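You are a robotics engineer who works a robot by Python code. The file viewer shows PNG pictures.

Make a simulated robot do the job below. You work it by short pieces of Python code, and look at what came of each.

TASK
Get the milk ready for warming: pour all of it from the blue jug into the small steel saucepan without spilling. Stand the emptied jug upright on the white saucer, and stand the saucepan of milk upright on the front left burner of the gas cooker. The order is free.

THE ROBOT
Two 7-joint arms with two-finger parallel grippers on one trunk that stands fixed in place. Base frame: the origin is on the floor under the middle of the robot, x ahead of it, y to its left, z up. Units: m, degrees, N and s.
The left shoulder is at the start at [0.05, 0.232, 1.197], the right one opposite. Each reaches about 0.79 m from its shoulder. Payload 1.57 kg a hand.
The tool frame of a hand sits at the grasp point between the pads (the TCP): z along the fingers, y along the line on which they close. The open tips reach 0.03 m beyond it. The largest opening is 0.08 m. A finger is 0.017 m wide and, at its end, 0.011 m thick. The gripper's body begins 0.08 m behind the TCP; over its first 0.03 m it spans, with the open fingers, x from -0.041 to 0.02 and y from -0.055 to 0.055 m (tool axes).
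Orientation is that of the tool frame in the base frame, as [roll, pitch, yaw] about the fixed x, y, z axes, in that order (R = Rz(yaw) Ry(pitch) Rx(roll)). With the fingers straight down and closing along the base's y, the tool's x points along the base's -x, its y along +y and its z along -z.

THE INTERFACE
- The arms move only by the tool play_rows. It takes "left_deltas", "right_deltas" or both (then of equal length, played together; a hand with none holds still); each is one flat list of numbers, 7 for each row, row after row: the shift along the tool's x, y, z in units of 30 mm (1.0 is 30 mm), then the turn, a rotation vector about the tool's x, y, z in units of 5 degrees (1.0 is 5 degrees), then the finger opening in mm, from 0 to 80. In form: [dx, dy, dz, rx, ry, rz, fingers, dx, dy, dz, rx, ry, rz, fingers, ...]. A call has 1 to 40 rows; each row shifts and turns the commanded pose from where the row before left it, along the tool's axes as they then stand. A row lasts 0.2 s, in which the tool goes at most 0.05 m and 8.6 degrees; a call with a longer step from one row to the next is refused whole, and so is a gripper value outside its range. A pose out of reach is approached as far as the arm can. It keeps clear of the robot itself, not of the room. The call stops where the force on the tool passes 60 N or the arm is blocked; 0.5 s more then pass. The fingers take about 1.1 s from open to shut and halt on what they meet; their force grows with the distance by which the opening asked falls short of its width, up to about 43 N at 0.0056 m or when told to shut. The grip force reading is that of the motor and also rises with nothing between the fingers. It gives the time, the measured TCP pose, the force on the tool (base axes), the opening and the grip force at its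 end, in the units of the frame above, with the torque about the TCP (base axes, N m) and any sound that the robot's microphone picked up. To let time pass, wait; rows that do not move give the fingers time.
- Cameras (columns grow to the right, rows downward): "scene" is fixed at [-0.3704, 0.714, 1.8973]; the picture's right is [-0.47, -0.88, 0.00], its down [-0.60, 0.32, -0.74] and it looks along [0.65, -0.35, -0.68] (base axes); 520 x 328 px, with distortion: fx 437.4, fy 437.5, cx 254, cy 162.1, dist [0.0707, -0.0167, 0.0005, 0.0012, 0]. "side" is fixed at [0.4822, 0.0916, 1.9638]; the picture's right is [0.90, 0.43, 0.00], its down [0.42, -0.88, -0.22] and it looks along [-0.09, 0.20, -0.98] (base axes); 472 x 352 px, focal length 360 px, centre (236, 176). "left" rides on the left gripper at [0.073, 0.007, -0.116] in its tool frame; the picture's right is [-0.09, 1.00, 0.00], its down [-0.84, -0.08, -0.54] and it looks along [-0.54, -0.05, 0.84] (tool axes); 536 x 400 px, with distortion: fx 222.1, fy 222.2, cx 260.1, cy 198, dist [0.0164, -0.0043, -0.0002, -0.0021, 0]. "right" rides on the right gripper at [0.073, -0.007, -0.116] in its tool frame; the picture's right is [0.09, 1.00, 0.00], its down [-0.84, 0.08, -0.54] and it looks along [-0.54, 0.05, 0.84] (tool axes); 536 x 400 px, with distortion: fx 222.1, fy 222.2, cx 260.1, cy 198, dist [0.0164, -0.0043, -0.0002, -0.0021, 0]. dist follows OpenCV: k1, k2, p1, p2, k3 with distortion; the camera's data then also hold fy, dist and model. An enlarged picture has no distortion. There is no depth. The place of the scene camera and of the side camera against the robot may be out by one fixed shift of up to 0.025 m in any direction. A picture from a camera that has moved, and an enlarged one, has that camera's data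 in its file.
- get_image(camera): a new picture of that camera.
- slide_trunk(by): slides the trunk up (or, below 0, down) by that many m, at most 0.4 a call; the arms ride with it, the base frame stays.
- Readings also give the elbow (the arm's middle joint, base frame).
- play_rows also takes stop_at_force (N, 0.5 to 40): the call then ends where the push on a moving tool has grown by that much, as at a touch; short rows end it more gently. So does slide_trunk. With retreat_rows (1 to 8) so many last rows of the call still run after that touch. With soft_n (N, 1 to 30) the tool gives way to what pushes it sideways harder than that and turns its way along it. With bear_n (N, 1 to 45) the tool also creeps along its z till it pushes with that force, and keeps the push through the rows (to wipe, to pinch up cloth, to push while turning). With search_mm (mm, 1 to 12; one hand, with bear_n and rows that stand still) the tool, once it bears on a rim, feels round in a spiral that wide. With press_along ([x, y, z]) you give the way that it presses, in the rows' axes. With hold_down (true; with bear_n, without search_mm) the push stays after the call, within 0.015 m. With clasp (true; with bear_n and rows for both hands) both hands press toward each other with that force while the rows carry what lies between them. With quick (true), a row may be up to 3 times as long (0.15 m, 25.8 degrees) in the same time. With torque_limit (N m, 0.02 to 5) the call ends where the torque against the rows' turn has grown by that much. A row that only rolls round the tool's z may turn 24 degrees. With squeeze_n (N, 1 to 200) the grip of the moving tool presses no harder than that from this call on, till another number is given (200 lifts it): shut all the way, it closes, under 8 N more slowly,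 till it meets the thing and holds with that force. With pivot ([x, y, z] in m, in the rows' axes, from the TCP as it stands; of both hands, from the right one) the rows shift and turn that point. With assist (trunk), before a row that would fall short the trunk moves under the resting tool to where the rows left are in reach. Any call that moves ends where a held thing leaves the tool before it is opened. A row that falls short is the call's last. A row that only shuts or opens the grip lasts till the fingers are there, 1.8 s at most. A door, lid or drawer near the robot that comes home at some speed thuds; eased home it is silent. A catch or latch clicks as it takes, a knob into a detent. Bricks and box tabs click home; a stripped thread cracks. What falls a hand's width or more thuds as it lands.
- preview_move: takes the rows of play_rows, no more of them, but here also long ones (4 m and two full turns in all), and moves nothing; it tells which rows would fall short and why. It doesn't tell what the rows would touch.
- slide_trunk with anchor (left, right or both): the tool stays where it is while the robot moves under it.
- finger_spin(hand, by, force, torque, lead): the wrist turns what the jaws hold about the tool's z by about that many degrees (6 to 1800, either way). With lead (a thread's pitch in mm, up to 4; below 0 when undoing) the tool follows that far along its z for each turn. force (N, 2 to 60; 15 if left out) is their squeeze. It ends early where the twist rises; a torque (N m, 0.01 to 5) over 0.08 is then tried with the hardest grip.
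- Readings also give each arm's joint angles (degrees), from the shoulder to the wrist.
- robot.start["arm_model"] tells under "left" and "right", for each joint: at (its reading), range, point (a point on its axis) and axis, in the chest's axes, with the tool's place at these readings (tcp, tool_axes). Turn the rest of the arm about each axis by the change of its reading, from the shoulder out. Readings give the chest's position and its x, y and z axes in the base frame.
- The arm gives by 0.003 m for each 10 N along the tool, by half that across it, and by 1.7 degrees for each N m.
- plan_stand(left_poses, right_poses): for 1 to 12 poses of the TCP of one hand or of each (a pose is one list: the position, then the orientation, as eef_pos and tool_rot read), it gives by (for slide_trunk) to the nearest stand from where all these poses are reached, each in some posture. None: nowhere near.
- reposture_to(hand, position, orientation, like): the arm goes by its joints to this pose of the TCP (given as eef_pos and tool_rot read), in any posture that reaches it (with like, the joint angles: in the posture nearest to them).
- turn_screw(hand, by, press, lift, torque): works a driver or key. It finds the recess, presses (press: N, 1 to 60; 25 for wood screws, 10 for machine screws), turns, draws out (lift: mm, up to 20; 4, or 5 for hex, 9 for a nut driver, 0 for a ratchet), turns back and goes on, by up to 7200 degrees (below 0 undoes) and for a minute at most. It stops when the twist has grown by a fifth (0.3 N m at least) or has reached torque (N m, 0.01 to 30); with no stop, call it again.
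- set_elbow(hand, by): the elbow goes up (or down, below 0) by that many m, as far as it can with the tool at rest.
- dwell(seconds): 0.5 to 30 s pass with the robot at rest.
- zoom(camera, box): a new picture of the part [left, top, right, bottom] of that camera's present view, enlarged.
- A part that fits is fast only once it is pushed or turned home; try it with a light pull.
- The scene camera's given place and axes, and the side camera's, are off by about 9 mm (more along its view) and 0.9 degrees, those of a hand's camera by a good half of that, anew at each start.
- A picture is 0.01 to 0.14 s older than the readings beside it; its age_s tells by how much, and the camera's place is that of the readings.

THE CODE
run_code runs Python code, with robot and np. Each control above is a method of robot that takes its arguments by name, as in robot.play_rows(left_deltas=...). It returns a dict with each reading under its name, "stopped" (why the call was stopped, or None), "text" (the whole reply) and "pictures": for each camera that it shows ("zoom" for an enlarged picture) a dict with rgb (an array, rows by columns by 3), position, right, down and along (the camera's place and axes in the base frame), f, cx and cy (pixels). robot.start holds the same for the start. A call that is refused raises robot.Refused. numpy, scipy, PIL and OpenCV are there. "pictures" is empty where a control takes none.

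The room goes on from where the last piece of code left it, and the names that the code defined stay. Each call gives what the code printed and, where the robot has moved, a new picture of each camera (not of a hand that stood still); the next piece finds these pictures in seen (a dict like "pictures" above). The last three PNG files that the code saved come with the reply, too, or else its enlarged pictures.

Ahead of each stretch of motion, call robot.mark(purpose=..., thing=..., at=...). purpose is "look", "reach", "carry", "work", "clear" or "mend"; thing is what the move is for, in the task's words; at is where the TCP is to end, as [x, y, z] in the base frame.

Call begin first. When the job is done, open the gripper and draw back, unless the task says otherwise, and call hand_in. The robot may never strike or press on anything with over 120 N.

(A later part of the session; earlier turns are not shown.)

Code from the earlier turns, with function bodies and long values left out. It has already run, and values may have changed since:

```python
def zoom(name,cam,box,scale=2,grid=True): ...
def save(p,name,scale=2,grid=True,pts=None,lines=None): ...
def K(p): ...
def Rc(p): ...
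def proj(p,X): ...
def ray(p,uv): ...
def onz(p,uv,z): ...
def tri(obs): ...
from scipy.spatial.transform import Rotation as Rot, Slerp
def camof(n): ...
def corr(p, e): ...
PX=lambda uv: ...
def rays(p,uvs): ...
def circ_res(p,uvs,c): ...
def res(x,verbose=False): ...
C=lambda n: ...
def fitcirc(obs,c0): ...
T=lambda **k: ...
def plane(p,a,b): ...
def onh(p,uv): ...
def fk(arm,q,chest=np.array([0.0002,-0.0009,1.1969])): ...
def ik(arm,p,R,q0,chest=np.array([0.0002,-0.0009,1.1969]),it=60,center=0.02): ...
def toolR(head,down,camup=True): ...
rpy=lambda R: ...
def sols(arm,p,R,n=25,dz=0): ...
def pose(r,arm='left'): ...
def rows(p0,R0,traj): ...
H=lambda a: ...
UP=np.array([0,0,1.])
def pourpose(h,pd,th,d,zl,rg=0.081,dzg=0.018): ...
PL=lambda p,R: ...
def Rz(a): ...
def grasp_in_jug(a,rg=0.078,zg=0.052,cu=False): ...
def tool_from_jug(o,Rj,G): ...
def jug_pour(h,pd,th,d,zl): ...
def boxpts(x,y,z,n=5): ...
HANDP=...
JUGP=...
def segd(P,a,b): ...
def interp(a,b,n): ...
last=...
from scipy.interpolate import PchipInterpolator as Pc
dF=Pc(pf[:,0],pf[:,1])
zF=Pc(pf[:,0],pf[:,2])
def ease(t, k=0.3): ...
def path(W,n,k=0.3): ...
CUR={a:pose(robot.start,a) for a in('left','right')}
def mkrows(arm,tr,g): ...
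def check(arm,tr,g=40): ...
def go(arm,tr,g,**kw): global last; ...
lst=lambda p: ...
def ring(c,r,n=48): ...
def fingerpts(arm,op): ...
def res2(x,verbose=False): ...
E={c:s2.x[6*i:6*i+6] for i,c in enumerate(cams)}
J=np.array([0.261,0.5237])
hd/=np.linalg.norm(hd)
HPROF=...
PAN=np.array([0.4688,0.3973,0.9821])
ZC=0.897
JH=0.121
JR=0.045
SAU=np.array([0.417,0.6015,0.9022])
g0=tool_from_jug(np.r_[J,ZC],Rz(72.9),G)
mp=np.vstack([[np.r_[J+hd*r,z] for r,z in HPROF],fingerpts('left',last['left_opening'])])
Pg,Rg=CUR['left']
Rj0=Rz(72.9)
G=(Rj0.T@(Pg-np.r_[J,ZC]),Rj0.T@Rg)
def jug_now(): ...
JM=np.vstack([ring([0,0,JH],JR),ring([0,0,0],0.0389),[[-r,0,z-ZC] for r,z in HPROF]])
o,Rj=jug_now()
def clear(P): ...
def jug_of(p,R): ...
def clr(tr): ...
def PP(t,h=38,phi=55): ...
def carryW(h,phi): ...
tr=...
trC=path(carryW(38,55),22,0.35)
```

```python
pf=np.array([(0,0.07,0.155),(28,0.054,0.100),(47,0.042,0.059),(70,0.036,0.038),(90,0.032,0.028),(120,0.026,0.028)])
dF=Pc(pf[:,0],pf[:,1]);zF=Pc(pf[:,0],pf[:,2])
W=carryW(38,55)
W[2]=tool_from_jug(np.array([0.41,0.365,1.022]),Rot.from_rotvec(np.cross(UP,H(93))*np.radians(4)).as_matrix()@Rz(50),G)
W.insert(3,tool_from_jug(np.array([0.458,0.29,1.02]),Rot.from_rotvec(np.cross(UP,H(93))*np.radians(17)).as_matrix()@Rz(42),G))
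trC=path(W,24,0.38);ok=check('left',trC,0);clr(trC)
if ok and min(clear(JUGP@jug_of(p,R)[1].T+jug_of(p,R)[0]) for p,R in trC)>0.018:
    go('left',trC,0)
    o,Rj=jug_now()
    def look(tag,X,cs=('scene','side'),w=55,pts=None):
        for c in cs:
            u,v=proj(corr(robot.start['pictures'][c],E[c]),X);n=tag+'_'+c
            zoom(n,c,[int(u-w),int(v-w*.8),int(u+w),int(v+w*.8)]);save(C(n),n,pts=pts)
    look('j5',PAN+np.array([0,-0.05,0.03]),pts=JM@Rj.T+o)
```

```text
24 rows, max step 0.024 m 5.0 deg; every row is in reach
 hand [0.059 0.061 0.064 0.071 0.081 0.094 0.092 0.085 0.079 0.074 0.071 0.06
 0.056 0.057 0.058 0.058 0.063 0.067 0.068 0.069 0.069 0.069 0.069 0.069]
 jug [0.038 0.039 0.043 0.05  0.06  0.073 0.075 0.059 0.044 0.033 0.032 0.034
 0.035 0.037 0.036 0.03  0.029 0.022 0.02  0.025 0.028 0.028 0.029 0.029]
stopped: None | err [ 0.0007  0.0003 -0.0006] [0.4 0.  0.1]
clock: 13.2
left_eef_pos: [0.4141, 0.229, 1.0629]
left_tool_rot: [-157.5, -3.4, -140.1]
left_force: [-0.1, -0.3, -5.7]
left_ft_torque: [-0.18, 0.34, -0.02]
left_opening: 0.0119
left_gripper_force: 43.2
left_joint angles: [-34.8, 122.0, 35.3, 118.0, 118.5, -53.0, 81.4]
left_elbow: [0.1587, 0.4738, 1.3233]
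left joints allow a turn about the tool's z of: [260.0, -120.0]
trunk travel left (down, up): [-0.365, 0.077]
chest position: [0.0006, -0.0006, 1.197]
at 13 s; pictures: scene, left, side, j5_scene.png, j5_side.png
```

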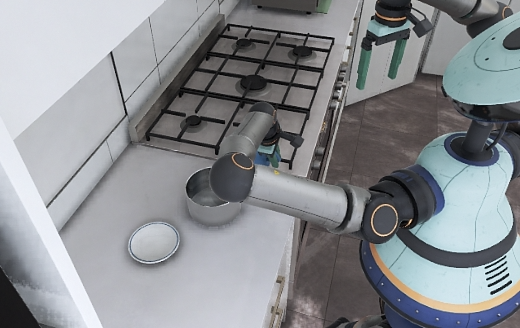

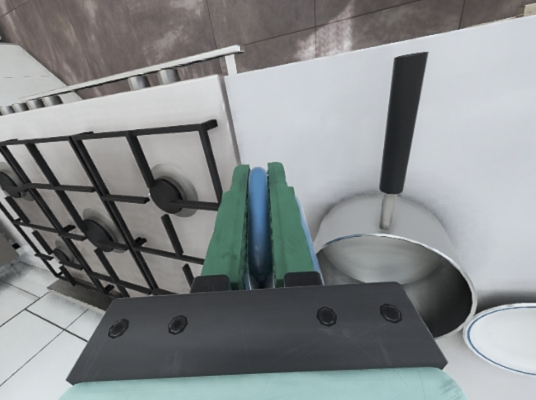

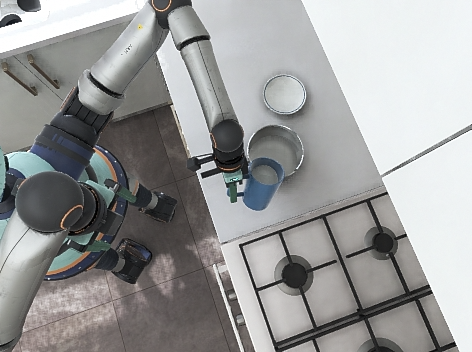

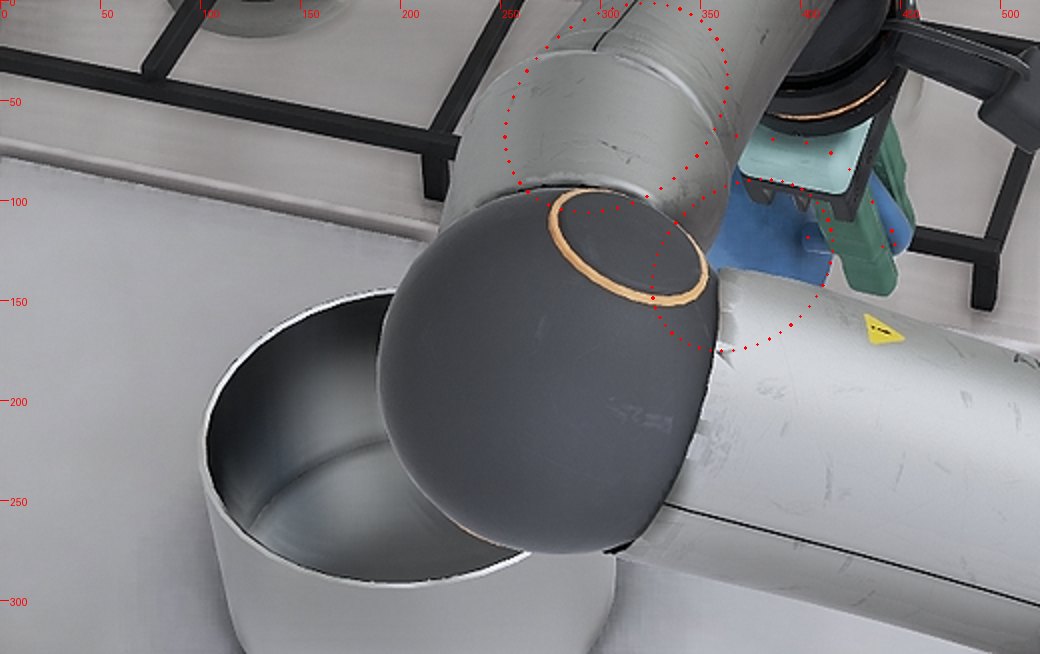

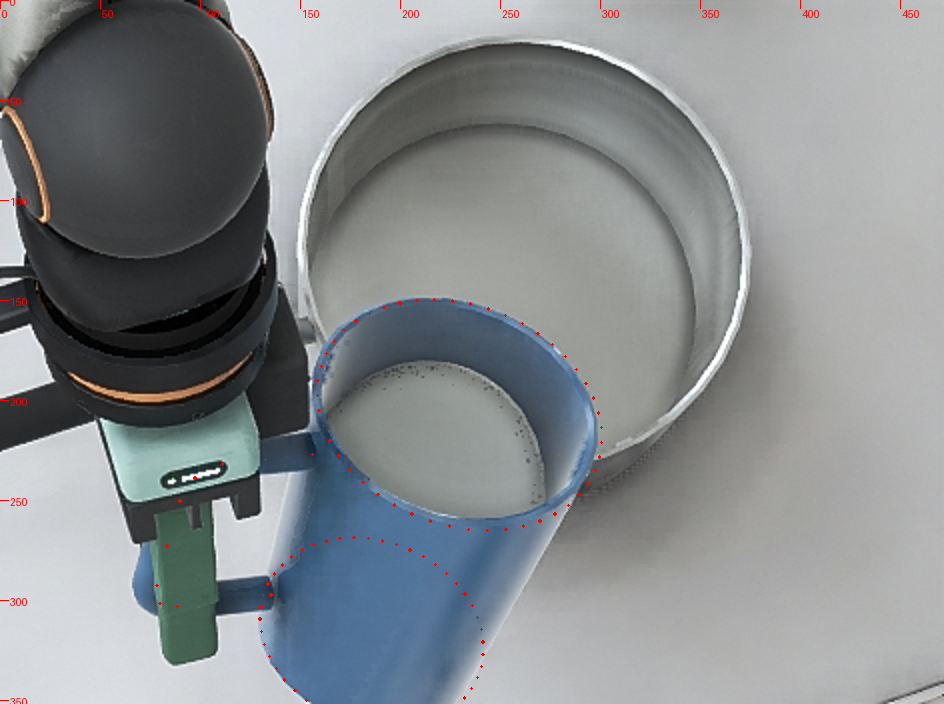

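```python
zoom('h5_left','left',[310,40,490,250]);zoom('b5_left','left',[80,110,250,280]);
import os
for f in('h5_left.png','b5_left.png'): os.remove(f)
inc=np.r_[0.8,1.8,2.4,2.4,2.4,2.2,2.0,2.0,1.8,1.8,1.7,1.6,np.full(28,1.4)]
ths=28+np.cumsum(inc);print(ths[-1])
tr=[PP(t) for t in ths]
if check('left',tr,0):
    robot.mark(purpose='work',thing='pour the milk from the blue jug into the saucepan',at=lst(PP(108)[0]))
    go('left',tr,0)
    o,Rj=jug_now();look('j6',PAN+np.array([0,-0.03,0.0]),pts=JM@Rj.T+o)
```

```text
90.09999999999997
40 rows, max step 0.003 m 2.4 deg; every row is in reach
stopped: None | err [-0.0087 -0.0102  0.0001] [8.6 0.7 1.5]
clock: 21.7
left_eef_pos: [0.4013, 0.2834, 1.1]
left_tool_rot: [-108.5, -31.3, -154.6]
left_force: [1.1, -0.7, -3.2]
left_ft_torque: [-0.06, 0.17, 0.01]
left_opening: 0.0118
left_gripper_force: 42.2
left_joint angles: [-54.0, 89.4, 47.3, 104.2, 163.5, -60.1, 34.3]
left_elbow: [0.0685, 0.5265, 1.1887]
left joints allow a turn about the tool's z of: [200.0, -130.0]
trunk travel left (down, up): [-0.365, 0.077]
chest position: [0.0007, 0.0, 1.1952]
at 22 s; pictures: scene, left, side, j6_scene.png, j6_side.png
```

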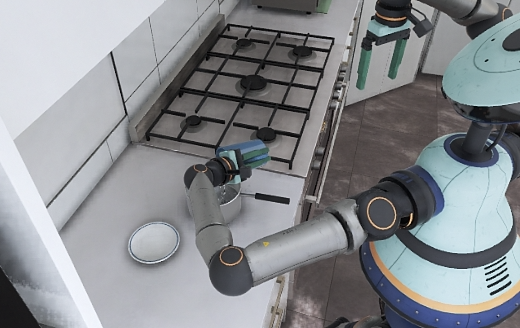

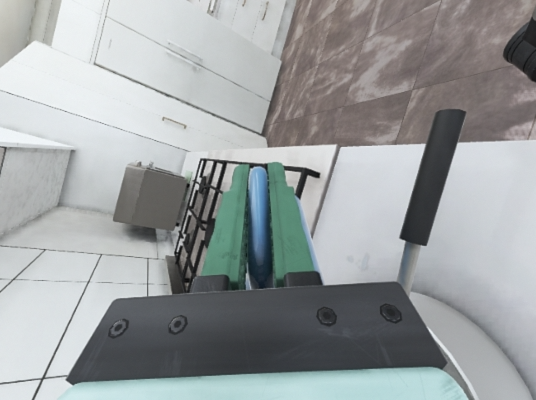

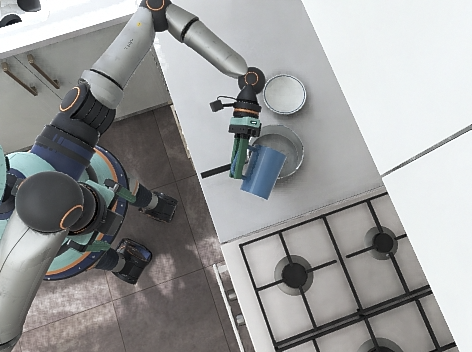

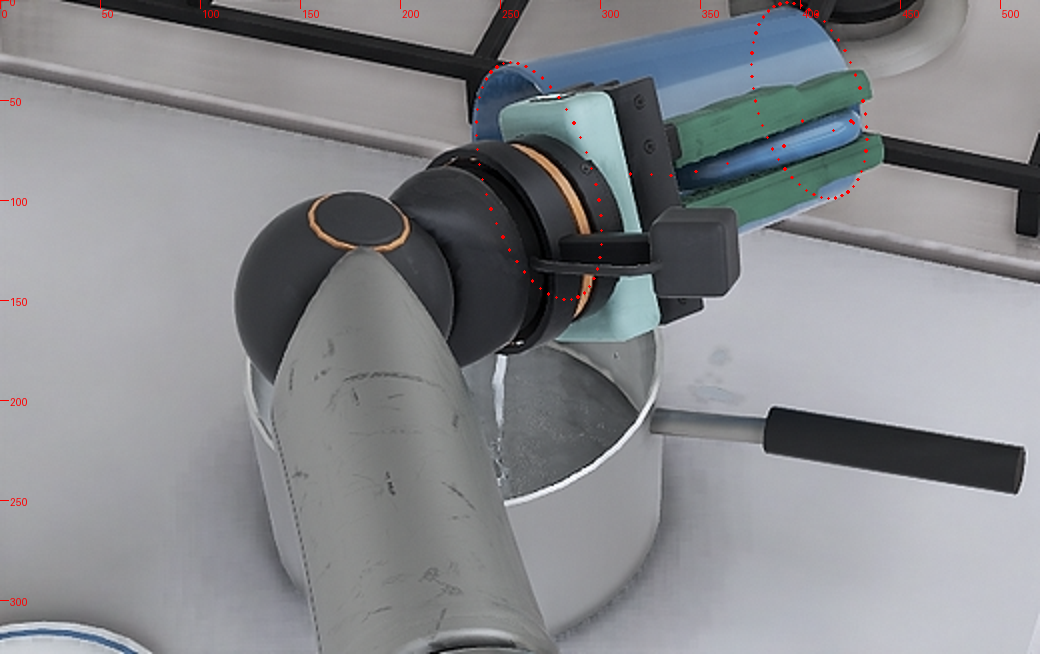

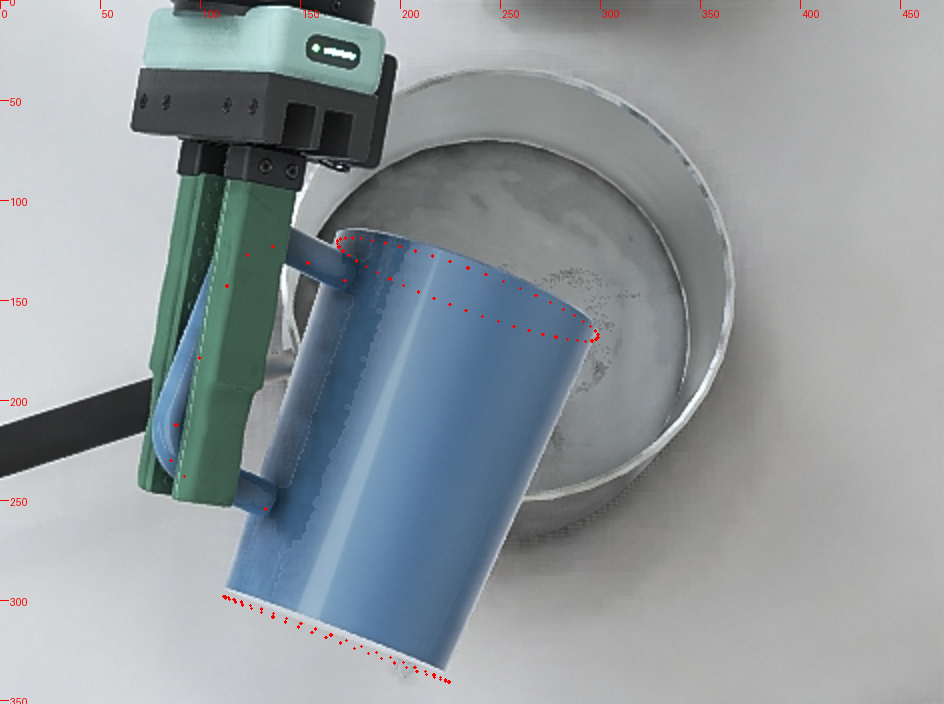

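```python
def lipinfo(p,R):
    o,Rj=jug_of(p,R);P=ring([0,0,JH],JR,180)@Rj.T+o;l=P[P[:,2].argmin()];k=Rj[:,2]
    return l-PAN,round(np.degrees(np.arccos(k[2])),1),round(np.degrees(np.arctan2(k[1],k[0])),1),round(clear(JUGP@Rj.T+o),3)
print(lipinfo(*CUR['left']))
print(last['text'])
im=robot.get_image(camera='left');print(im['text']);pp=im['pictures']['left']
print(pp['position'],CUR['left'][0]+CUR['left'][1]@np.array([0.073,0.007,-0.116]))
qn=np.array(last['left_joint angles'])
def nullsweep(arm,q,n=14,step=8):
    x0,R0_,_,_=fk(arm,q);q=q.copy();prev=None
    for i in range(n):
        x,Rx,P,A=fk(arm,q);Jm=np.vstack([np.cross(A,x-P).T,A.T]);v=np.linalg.svd(Jm)[2][-1]
        if prev is None:
            if fk(arm,q+v)[2][3][2]>P[3][2]: v=-v
        elif v@prev<0:v=-v
        prev=v;q=q+v*step
        for _ in range(2):
            x,Rx,P,A=fk(arm,q);Jm=np.vstack([np.cross(A,x-P).T,A.T]);q+=np.degrees(np.linalg.pinv(Jm)@np.r_[x0-x,Rot.from_matrix(R0_@Rx.T).as_rotvec()])
        print(q.round(),P[3].round(3))
nullsweep('left',qn)
```

```text
(array([-0.0092, -0.0278,  0.0393]), np.float64(81.4), np.float64(94.4), np.float64(0.033))
clock: 21.7
left_eef_pos: [0.4013, 0.2834, 1.1]
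left_tool_rot: [-108.5, -31.3, -154.6]
left_force: [1.1, -0.7, -3.2]
left_ft_torque: [-0.06, 0.17, 0.01]
left_opening: 0.0118
left_gripper_force: 42.2
left_joint angles: [-54.0, 89.4, 47.3, 104.2, 163.5, -60.1, 34.3]
left_elbow: [0.0685, 0.5265, 1.1887]
right_eef_pos: [0.2794, 0.0509, 1.3528]
right_tool_rot: [180.0, 0.1, 180.0]
right_force: [-0.1, 0.1, 0.2]
right_ft_torque: [0.02, 0.01, -0.01]
right_opening: 0.0799
right_gripper_force: 0.0
right_joint angles: [141.9, -3.5, -79.6, 61.4, -43.1, 115.6, -98.8]
right_elbow: [0.227, -0.1977, 1.4289]
left joints allow a turn about the tool's z of: [200.0, -130.0]
trunk travel left (down, up): [-0.365, 0.077]
chest position: [0.0007, 0.0, 1.1952]
chest axes: [[1.0, 0.0, -0.0002], [0.0, 1.0, -0.0002], [0.0002, 0.0002, 1.0]]
taken
[0.3115 0.3634 1.1647] [0.311  0.3647 1.1637]
[-48.  89.  42. 104. 163. -60.  34.] [0.067 0.526 1.192]
[-43.  89.  36. 104. 163. -60.  35.] [0.067 0.526 1.192]
[-37.  89.  30. 104. 163. -60.  35.] [0.067 0.526 1.191]
[-31.  89.  25. 104. 163. -60.  35.] [0.067 0.526 1.19 ]
[-25.  89.  19. 104. 162. -60.  35.] [0.067 0.526 1.188]
[-20.  88.  14. 104. 162. -61.  36.] [0.067 0.526 1.186]
[-14.  87.   9. 104. 160. -61.  37.] [0.066 0.525 1.18 ]
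[ -9.  85.   7. 104. 157. -62.  40.] [0.066 0.525 1.168]
[ -6.  81.   6. 104. 153. -63.  44.] [0.065 0.523 1.152]
[ -4.  77.   7. 104. 148. -65.  47.] [0.066 0.519 1.133]
[ -2.  73.   8. 104. 143. -68.  51.] [0.068 0.514 1.114]
[  0.  69.  10. 104. 139. -70.  55.] [0.071 0.507 1.095]
[  2.  65.  11. 104. 134. -74.  58.] [0.075 0.499 1.076]
[  5.  61.  13. 104. 130. -77.  61.] [0.081 0.49  1.058]
at 26 s; pictures: none, as the robot has not moved
```

```python
last=robot.set_elbow(hand='left',by=-0.12);print(last['text']);CUR['left']=pose(last);print(lipinfo(*CUR['left']))
```

```text
clock: 31.9
left_eef_pos: [0.4, 0.2828, 1.0999]
left_tool_rot: [-108.7, -31.5, -154.7]
left_force: [-0.8, 0.2, -2.6]
left_ft_torque: [-0.03, 0.13, 0.01]
left_opening: 0.0118
left_gripper_force: 42.9
left_joint angles: [2.4, 65.4, 10.8, 104.1, 134.8, -73.1, 57.7]
left_elbow: [0.0747, 0.5003, 1.0744]
right_eef_pos: [0.28, 0.0518, 1.3523]
right_tool_rot: [180.0, 0.1, 180.0]
right_force: [-0.7, 0.0, -0.3]
right_ft_torque: [0.02, 0.0, 0.02]
right_opening: 0.0799
right_gripper_force: 0.0
right_joint angles: [142.6, -3.3, -80.8, 61.5, -42.2, 115.0, -99.4]
right_elbow: [0.2273, -0.1927, 1.429]
trunk travel left (down, up): [-0.363, 0.08]
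chest position: [0.0005, -0.0002, 1.1956]
chest axes: [[1.0, -0.0001, 0.0], [0.0001, 1.0, 0.0001], [0.0, -0.0001, 1.0]]
(array([-0.0105, -0.0285,  0.039 ]), np.float64(81.4), np.float64(94.2), np.float64(0.033))
at 32 s; pictures: scene, side
```

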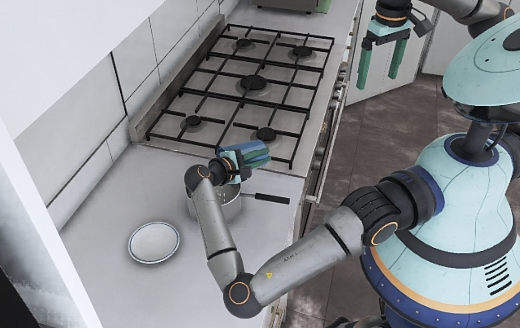

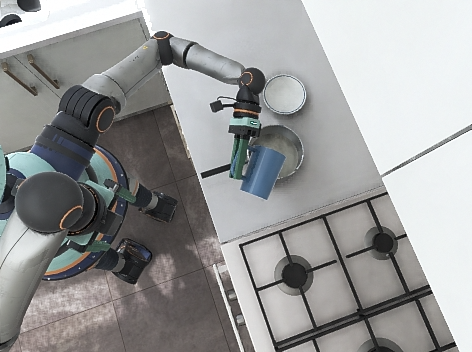

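```python
off=CUR['left'][0]-PP(81.4)[0];offR=Rot.from_matrix(CUR['left'][1]@PP(81.4)[1].T).as_rotvec()
tr=[]
for s_ in ease(np.linspace(0,1,14)[1:],0.3):
    p,R=PP(81.4+s_*(109-81.4));tr.append((p+off*(1-s_)+UP*0.004*s_,Rot.from_rotvec(offR*(1-s_)).as_matrix()@R))
clr(tr);tr+=[tr[-1]]*10
if check('left',tr,0):
    go('left',tr,0);print(lipinfo(*CUR['left']))
    look('j7',PAN+np.array([0,-0.02,0.0]),cs=('scene','side','right'))
```

```text
hand [0.075 0.074 0.072 0.069 0.067 0.066 0.064 0.059 0.054 0.048 0.044 0.043
 0.042]
 jug [0.033 0.034 0.034 0.035 0.037 0.039 0.041 0.043 0.045 0.046 0.047 0.048
 0.048]
23 rows, max step 0.006 m 3.0 deg; every row is in reach
stopped: None | err [0.0007 0.0001 0.0009] [-0.   0.1  0.1]
clock: 39.1
left_eef_pos: [0.4087, 0.3302, 1.1222]
left_tool_rot: [-75.7, -37.0, -174.7]
left_force: [-0.2, 0.4, -3.6]
left_mean force: [0.06, -0.01, -2.74]
left_ft_torque: [0.01, 0.12, -0.03]
left_opening: 0.0118
left_gripper_force: 43.3
left_joint angles: [8.2, 46.9, 17.1, 88.0, 144.0, -86.3, 56.3]
left_elbow: [0.0986, 0.4505, 1.0011]
left joints allow a turn about the tool's z of: [250.0, -130.0]
trunk travel left (down, up): [-0.363, 0.08]
chest position: [0.0007, 0.0, 1.1951]
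(array([ 0.0027, -0.028 ,  0.0328]), np.float64(109.0), np.float64(93.1), np.float64(0.049))
at 39 s; pictures: scene, left, side, j7_scene.png, j7_side.png, j7_right.png
```

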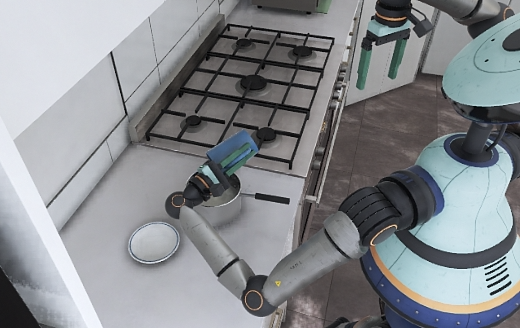

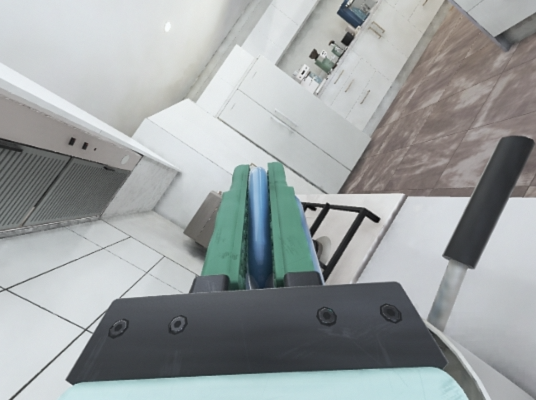

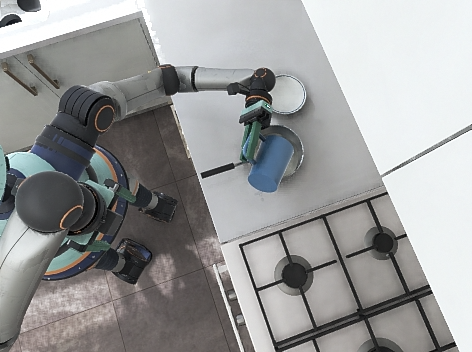

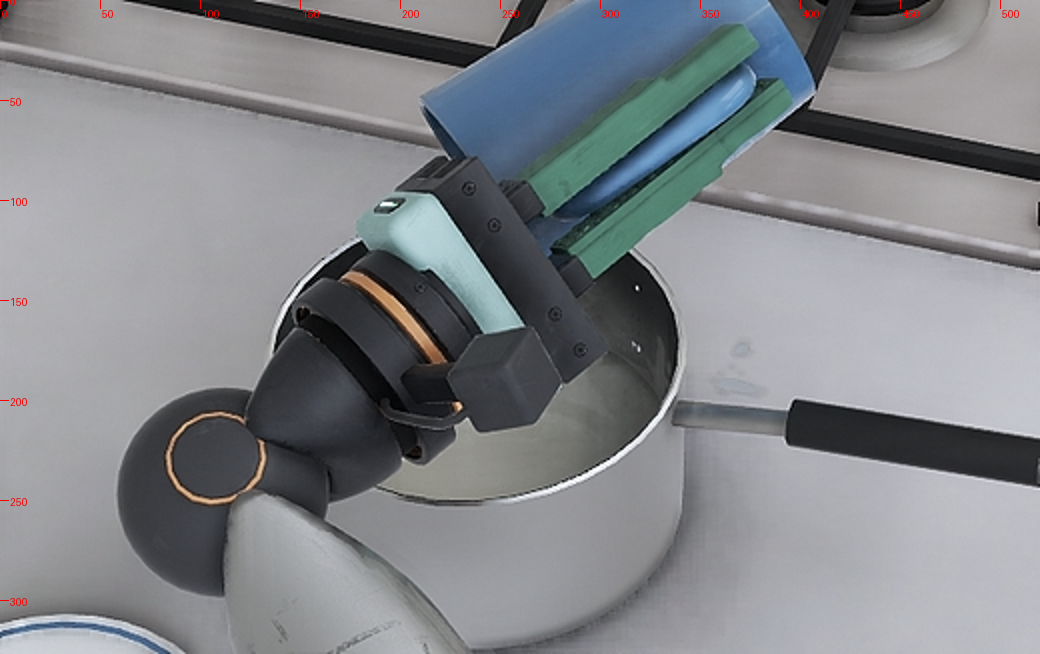

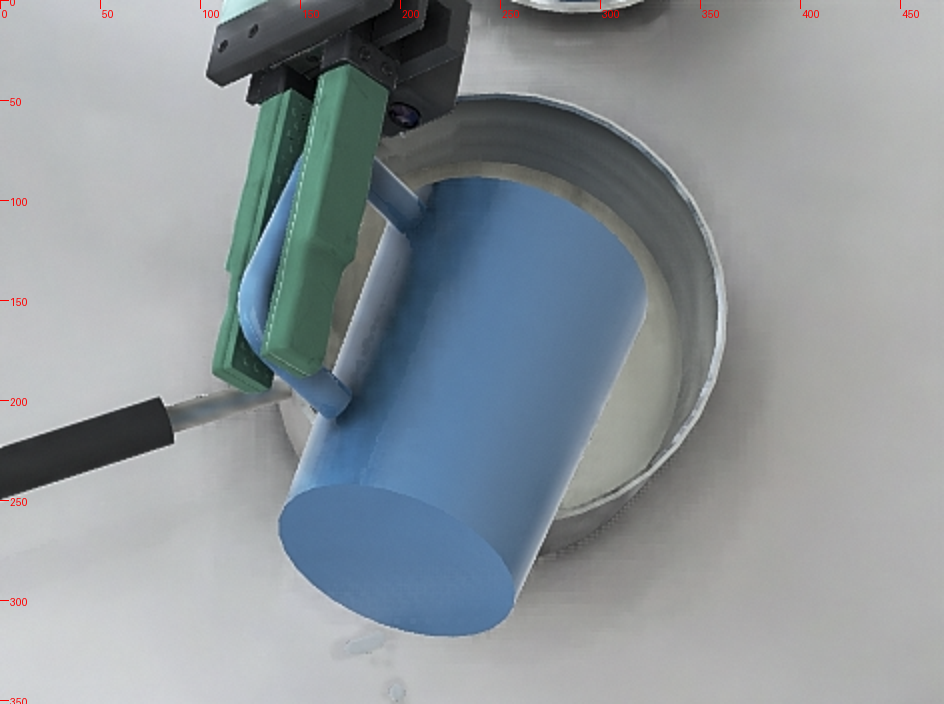

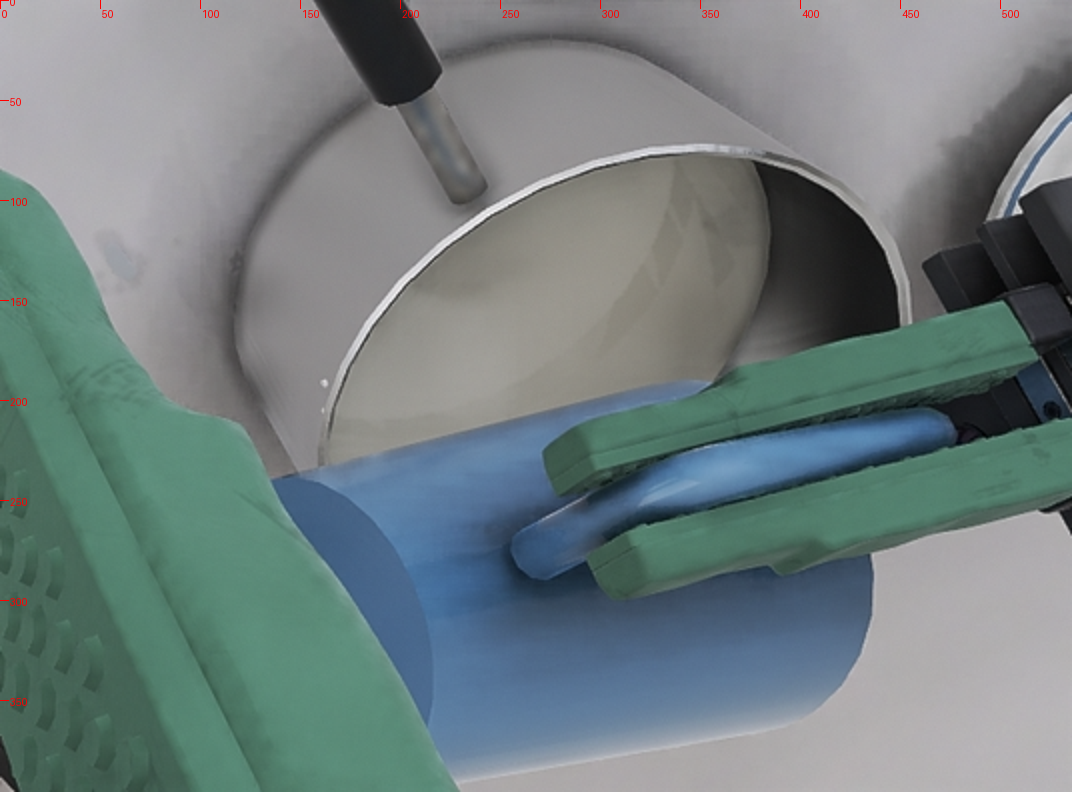

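```python
W=[CUR['left'],tool_from_jug(*jug_pour(38,93,80,0.012,0.062),G),tool_from_jug(*jug_pour(38,93,42,-0.06,0.128),G),
   tool_from_jug(np.array([0.437,0.52,1.012]),Rot.from_rotvec(np.cross(UP,H(93))*np.radians(6)).as_matrix()@Rz(40),G),
   tool_from_jug(SAU+np.array([0.002,-0.008,0.065]),Rz(42),G),tool_from_jug(SAU+UP*0.014,Rz(42),G)]
tr=path(W,32,0.25);ok=check('left',tr,0);clr(tr)
if ok and min(clear(JUGP@jug_of(p,R)[1].T+jug_of(p,R)[0]) for p,R in tr)>0.018:
    robot.mark(purpose='carry',thing='blue jug',at=lst(tool_from_jug(SAU,Rz(42),G)[0]))
    go('left',tr,0)
    o,Rj=jug_now();print(o,rpy(Rj));look('j8',SAU+UP*0.06,w=42,pts=np.vstack([JM@Rj.T+o]),cs=('scene','side','right'))
```

```text
32 rows, max step 0.027 m 5.6 deg; every row is in reach
 hand [0.043 0.044 0.047 0.052 0.06  0.071 0.078 0.086 0.095 0.101 0.098 0.095
 0.092 0.091 0.091 0.092 0.094 0.09  0.084 0.077 0.073 0.064 0.056 0.057
 0.066 0.073 0.074 0.059 0.049 0.042 0.04  0.04 ]
 jug [0.049 0.049 0.049 0.048 0.049 0.05  0.051 0.052 0.052 0.052 0.048 0.043
 0.038 0.042 0.052 0.058 0.065 0.064 0.044 0.036 0.041 0.037 0.035 0.05
 0.07  0.07  0.053 0.039 0.028 0.022 0.02  0.019]
stopped: None | err [0.002  0.0002 0.0001] [-0.2 -0.3 -0.1]
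clock: 45.8
left_eef_pos: [0.3607, 0.5495, 0.9686]
left_tool_rot: [-179.6, 13.1, -138.1]
left_force: [-0.4, 0.3, -2.8]
left_ft_torque: [-0.12, 0.16, 0.01]
left_opening: 0.0118
left_gripper_force: 43.2
left_joint angles: [27.6, 100.1, -40.0, 101.6, 86.5, -67.6, 50.2]
left_elbow: [0.0452, 0.5261, 1.2354]
left joints allow a turn about the tool's z of: [220.0, -120.0]
trunk travel left (down, up): [-0.363, 0.08]
chest position: [0.0007, 0.0001, 1.1951]
[0.4193 0.6015 0.9164] [-0.2924 -0.0997 41.9325]
at 46 s; pictures: scene, left, side, j8_scene.png, j8_side.png, j8_right.png
```

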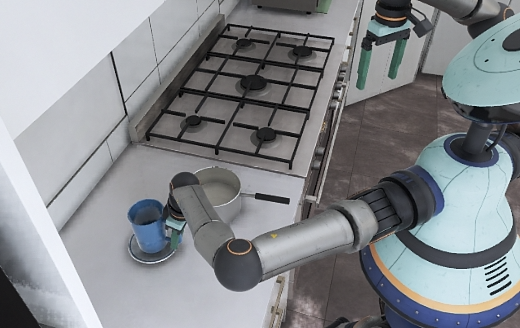

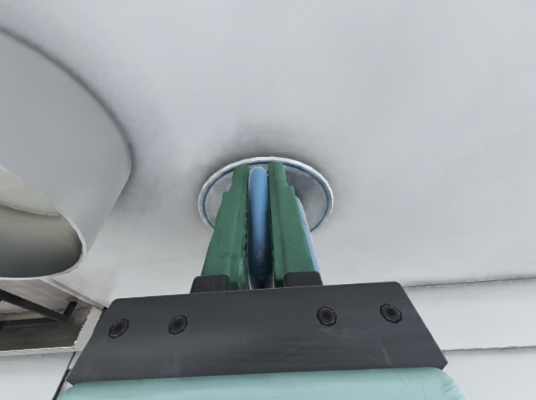

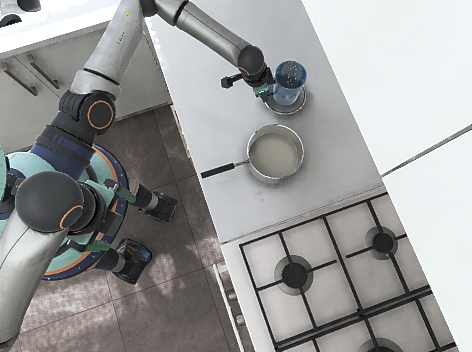

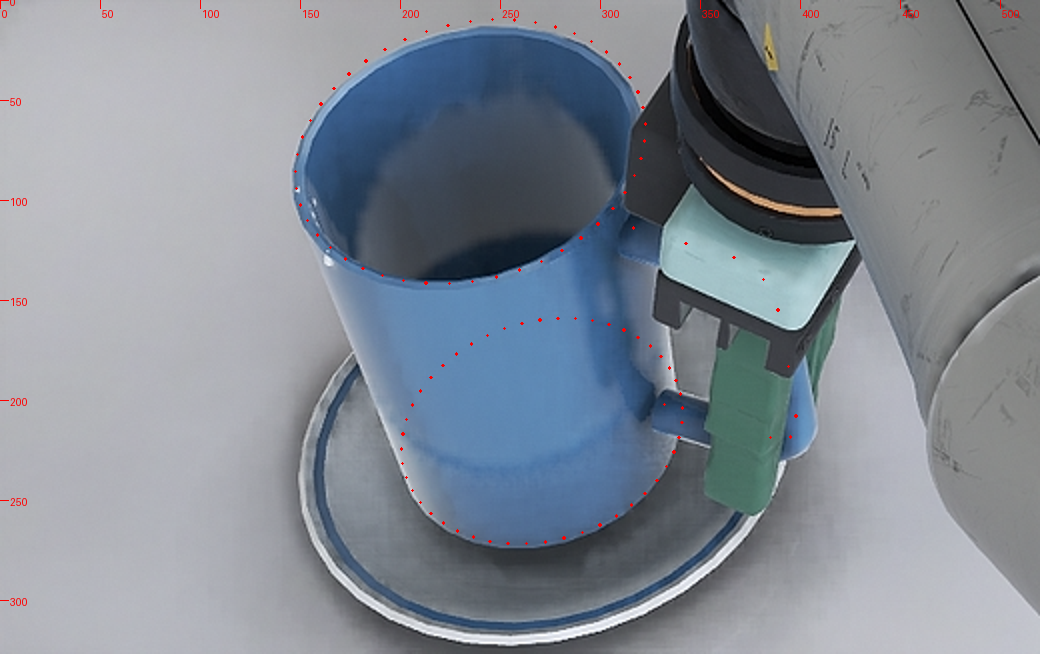

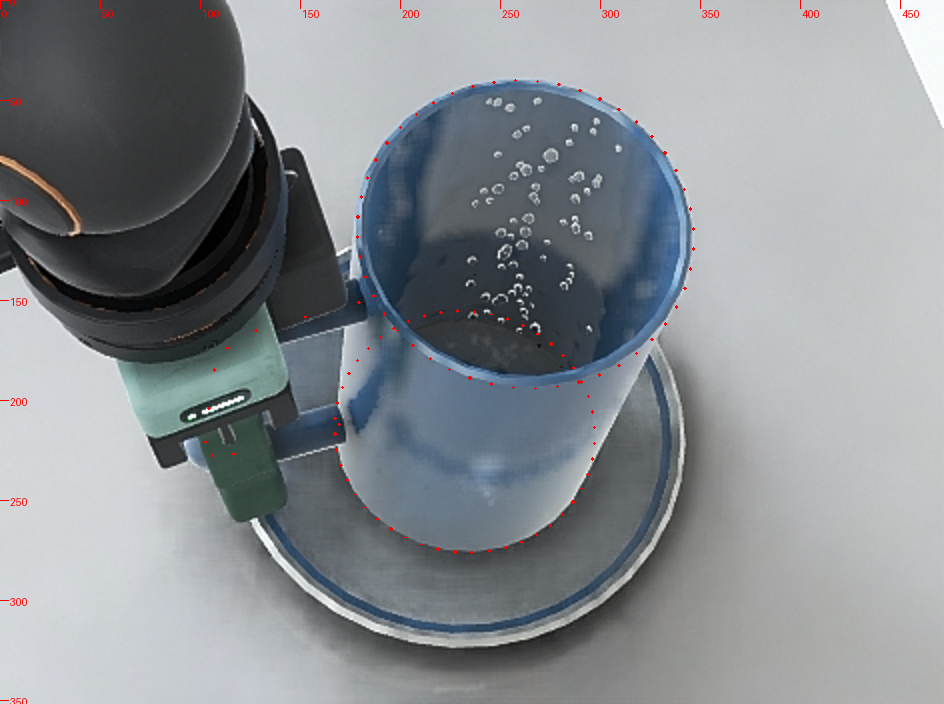

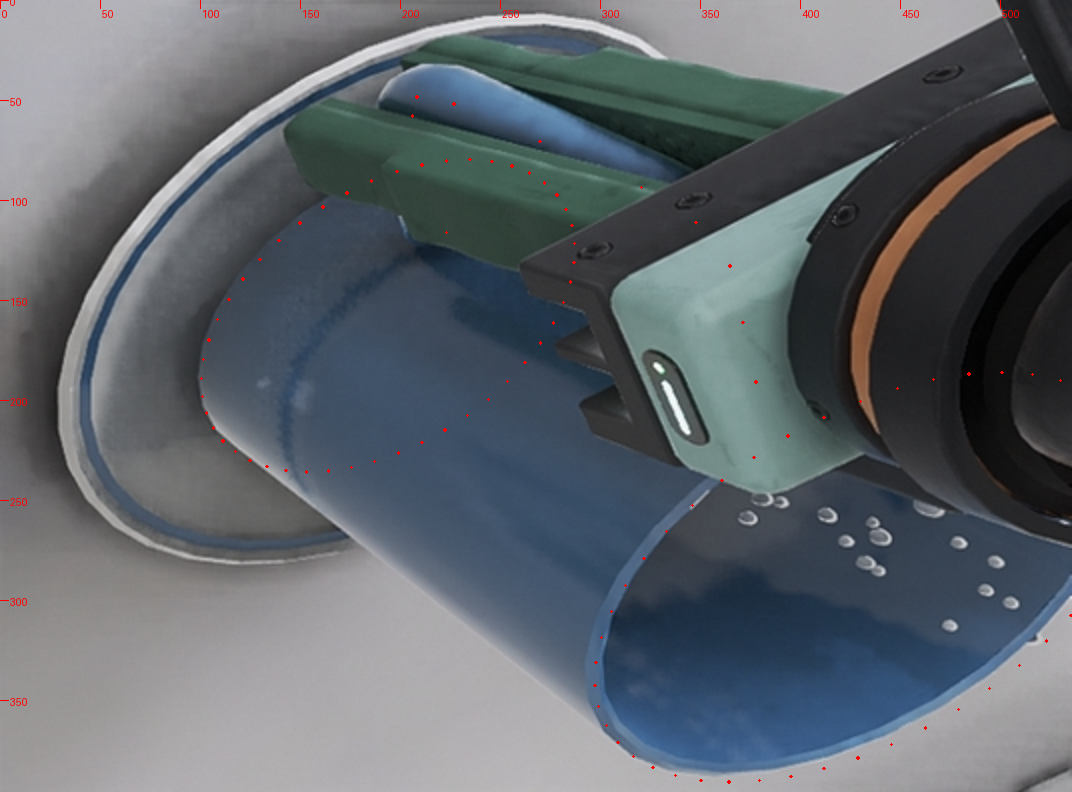

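```python
tg=tool_from_jug(SAU-UP*0.003,Rz(42),G)
p,R=CUR['left']
tr=[(np.r_[tg[0][:2],p[2]+(tg[0][2]-p[2])*f],tg[1]) for f in (0.2,0.42,0.6,0.72,0.82,0.91,1.0)]
go('left',tr,0,stop_at_force=3.5);print(jug_now()[0])
```

```text
stopped: stopped in row 7 (left hand): the force on the tool changed by as much as was asked; the commanded pose now lies on the row's line, as far along as the tool got | err [-0.0007 -0.0011  0.0036] [ 0.4 -0.  -0. ]
clock: 47.7
left_eef_pos: [0.358, 0.5482, 0.9551]
left_tool_rot: [179.8, 13.3, -138.2]
left_force: [-0.5, -0.2, -1.2]
left_ft_torque: [-0.09, 0.09, -0.04]
left_opening: 0.0118
left_gripper_force: 42.6
left_joint angles: [26.7, 99.7, -41.1, 102.0, 85.0, -66.1, 51.2]
left_elbow: [0.0461, 0.5255, 1.2347]
left joints allow a turn about the tool's z of: [220.0, -120.0]
trunk travel left (down, up): [-0.363, 0.08]
chest position: [0.0006, 0.0, 1.1951]
stopped in row 7 (left hand): the force on the tool changed by as much as was asked; the commanded pose now lies on the row's line, as far along as the tool got
[0.4163 0.6007 0.9032]
at 48 s; pictures: scene, left, side
```

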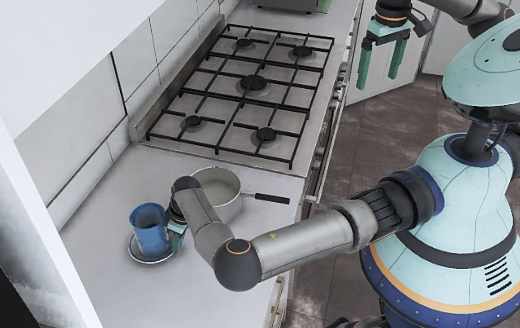

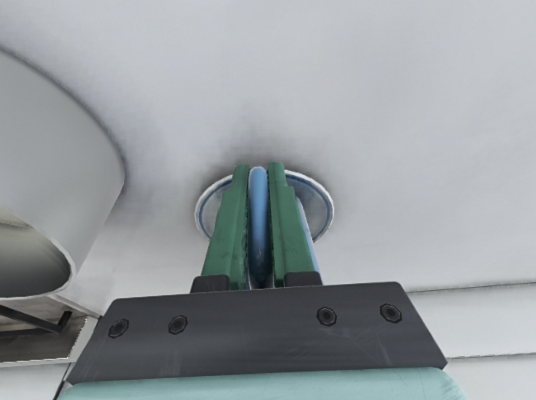

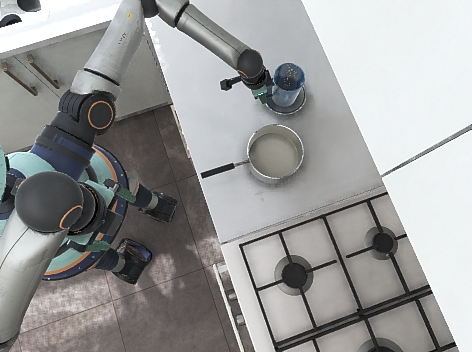

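```python
HE=np.array([0.3115,0.2415,0.9867]);HS=np.array([0.3798,0.309,0.9796])
print('cap',T(hob_side=(349,390),hob_right=(563,387)))
zg=0.936
for n,L in {'hob_side':[(335,349),(397,376),(369,435),(313,408)],'hob_right':[(530,378),(610,380),(600,436),(523,436)]}.items():
    P=np.array([onz(C(n),PX(u),zg) for u in L]); print(n,P.mean(0))
save(C('h5_left'),'h5_left',pts=np.vstack([HE,HS,ring(PAN,0.0803)]))
save(C('b5_left'),'b5_left',pts=np.vstack([P,P.mean(0),[0.4917,0.1177,0.9358]]))
u=(HS-HE)/np.linalg.norm(HS-HE);print(u,np.linalg.norm(HS-HE),np.degrees(np.arctan2(u[1],u[0])),np.degrees(np.arcsin(-u[2])))
CUR['right']=pose(last,'right')
BUR=np.array([0.666,0.109,0.938])
for cu in (True,False):
  for a in (4.3,10,15):
    R=toolR(44.7,a,cu);g=HS-u*0.03
    print(cu,a,end=' ');check('right',[(g+UP*0.06,R),(g,R),(g+UP*0.07,R),(BUR-H(45)*0.155+UP*0.12,R),(BUR-H(45)*0.155+UP*0.085,R)])
```

```text
cap (array([0.6644, 0.1089, 0.9225]), [0.0005, 0.0005])
hob_side [0.6652 0.1093 0.936 ]
hob_right [0.6675 0.1099 0.936 ]
[ 0.7093  0.701  -0.0737] 0.09628888824781395 44.66247353915798 4.228624711533635
True 4.3 5 rows, max step 0.398 m 147.7 deg; every row is in reach
True 10 5 rows, max step 0.398 m 146.2 deg; every row is in reach
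True 15 5 rows, max step 0.398 m 144.9 deg; every row is in reach
False 4.3 5 rows, max step 0.398 m 94.5 deg; right hand would fall short: row 1, 2, 3, 4, 5 (row 1: the arm would meet the robot's body; short by 0.113 m and 27.0 degrees; another posture of the arm reaches the last pose; with assist the robot looks for a place from which the rows are in reach)
False 10 5 rows, max step 0.398 m 89.7 deg; right hand would fall short: row 1, 2, 3, 4, 5 (row 1: the arm would meet the robot's body; short by 0.106 m and 23.0 degrees; another posture of the arm reaches the last pose; with assist the robot looks for a place from which the rows are in reach)
False 15 5 rows, max step 0.398 m 85.5 deg; right hand would fall short: row 1, 2, 3, 4, 5 (row 1: the arm would meet the robot's body; short by 0.098 m and 21.0 degrees; another posture of the arm reaches the last pose; with assist the robot looks for a place from which the rows are in reach)
at 48 s; pictures: scene, side, h5_left.png, b5_left.png
```

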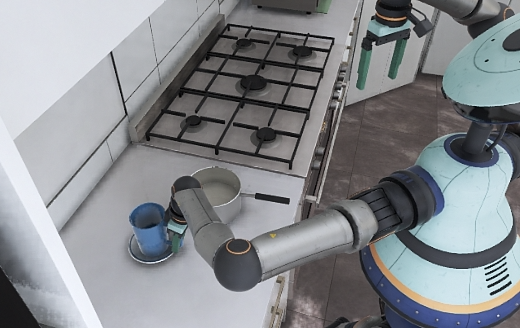

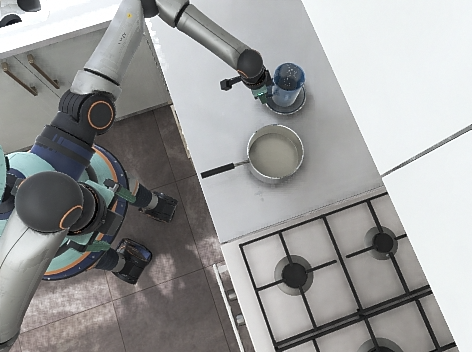

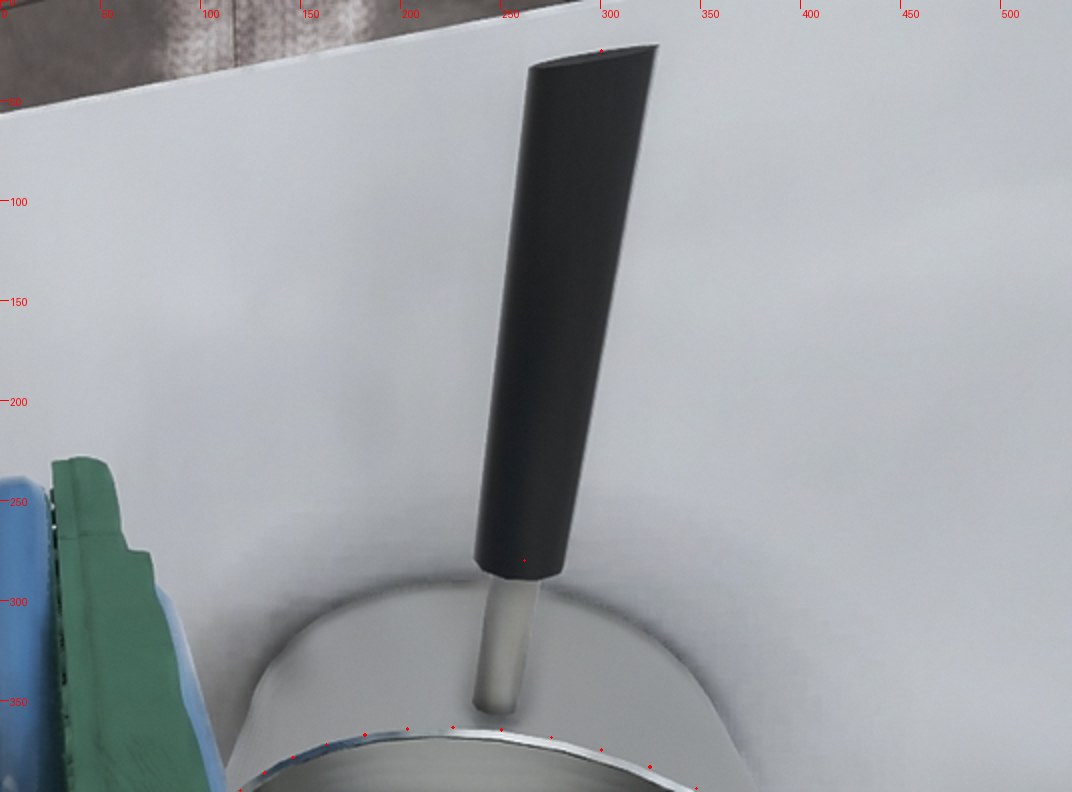

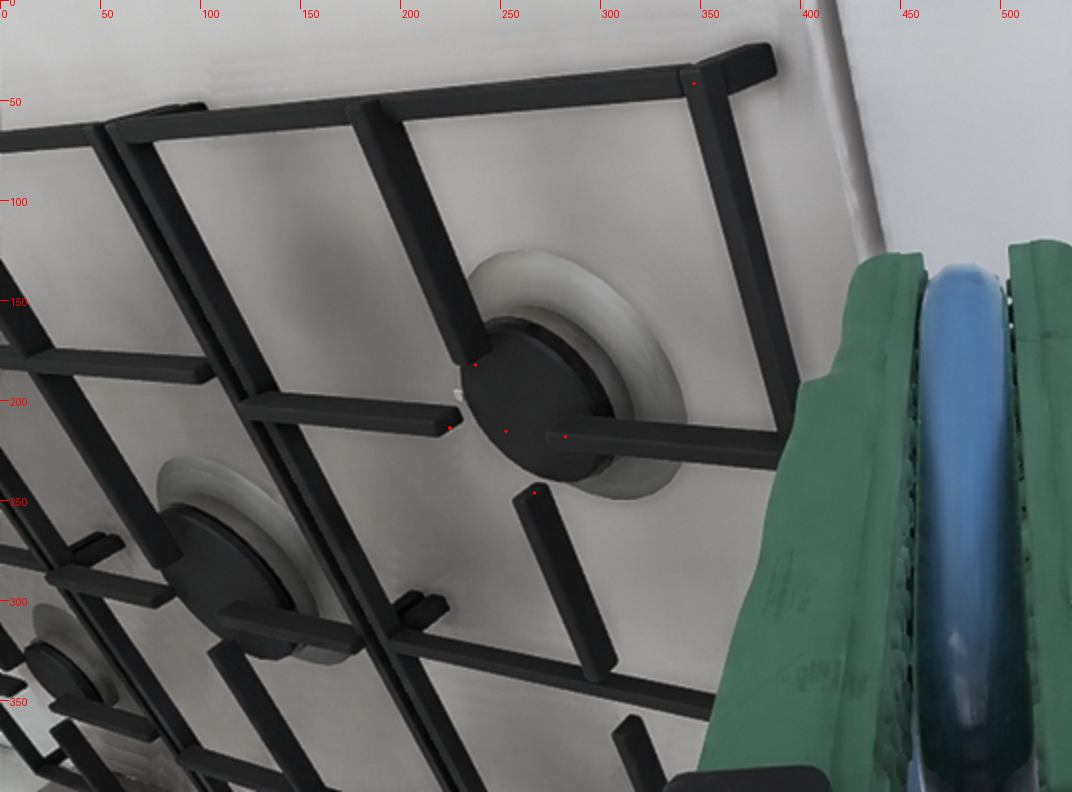

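```python
p,R=CUR['left']
end=(p-H(42)*0.085+UP*0.14+np.array([-0.01,0.03,0]),toolR(42,83,False))
tr=[(p,R)]+path([(p,R),(p-H(42)*0.04+UP*0.045,R),end],10,0.4)
if check('left',tr,36):
    robot.mark(purpose='clear',thing='blue jug',at=lst(end[0]))
    go('left',tr,[38,38,38,44,54,66,80,80,80,80,80])
    look('j9',SAU+UP*0.05,w=42,cs=('scene','side'))
```

```text
11 rows, max step 0.027 m 1.7 deg; every row is in reach
stopped: None | err [0.0007 0.0022 0.0004] [-0.1  0.   0.3]
clock: 50.6
left_eef_pos: [0.2855, 0.5235, 1.0955]
left_tool_rot: [-179.9, 6.9, -137.7]
left_force: [0.4, 1.0, 0.2]
left_ft_torque: [-0.02, -0.01, 0.0]
left_opening: 0.0795
left_gripper_force: 0.1
left_joint angles: [36.7, 120.0, -35.9, 109.8, 109.0, -81.3, 43.9]
left_elbow: [-0.0188, 0.4939, 1.3148]
left joints allow a turn about the tool's z of: [220.0, -150.0]
trunk travel left (down, up): [-0.363, 0.08]
chest position: [0.0003, -0.0002, 1.1951]
at 51 s; pictures: scene, left, side, j9_scene.png, j9_side.png
```

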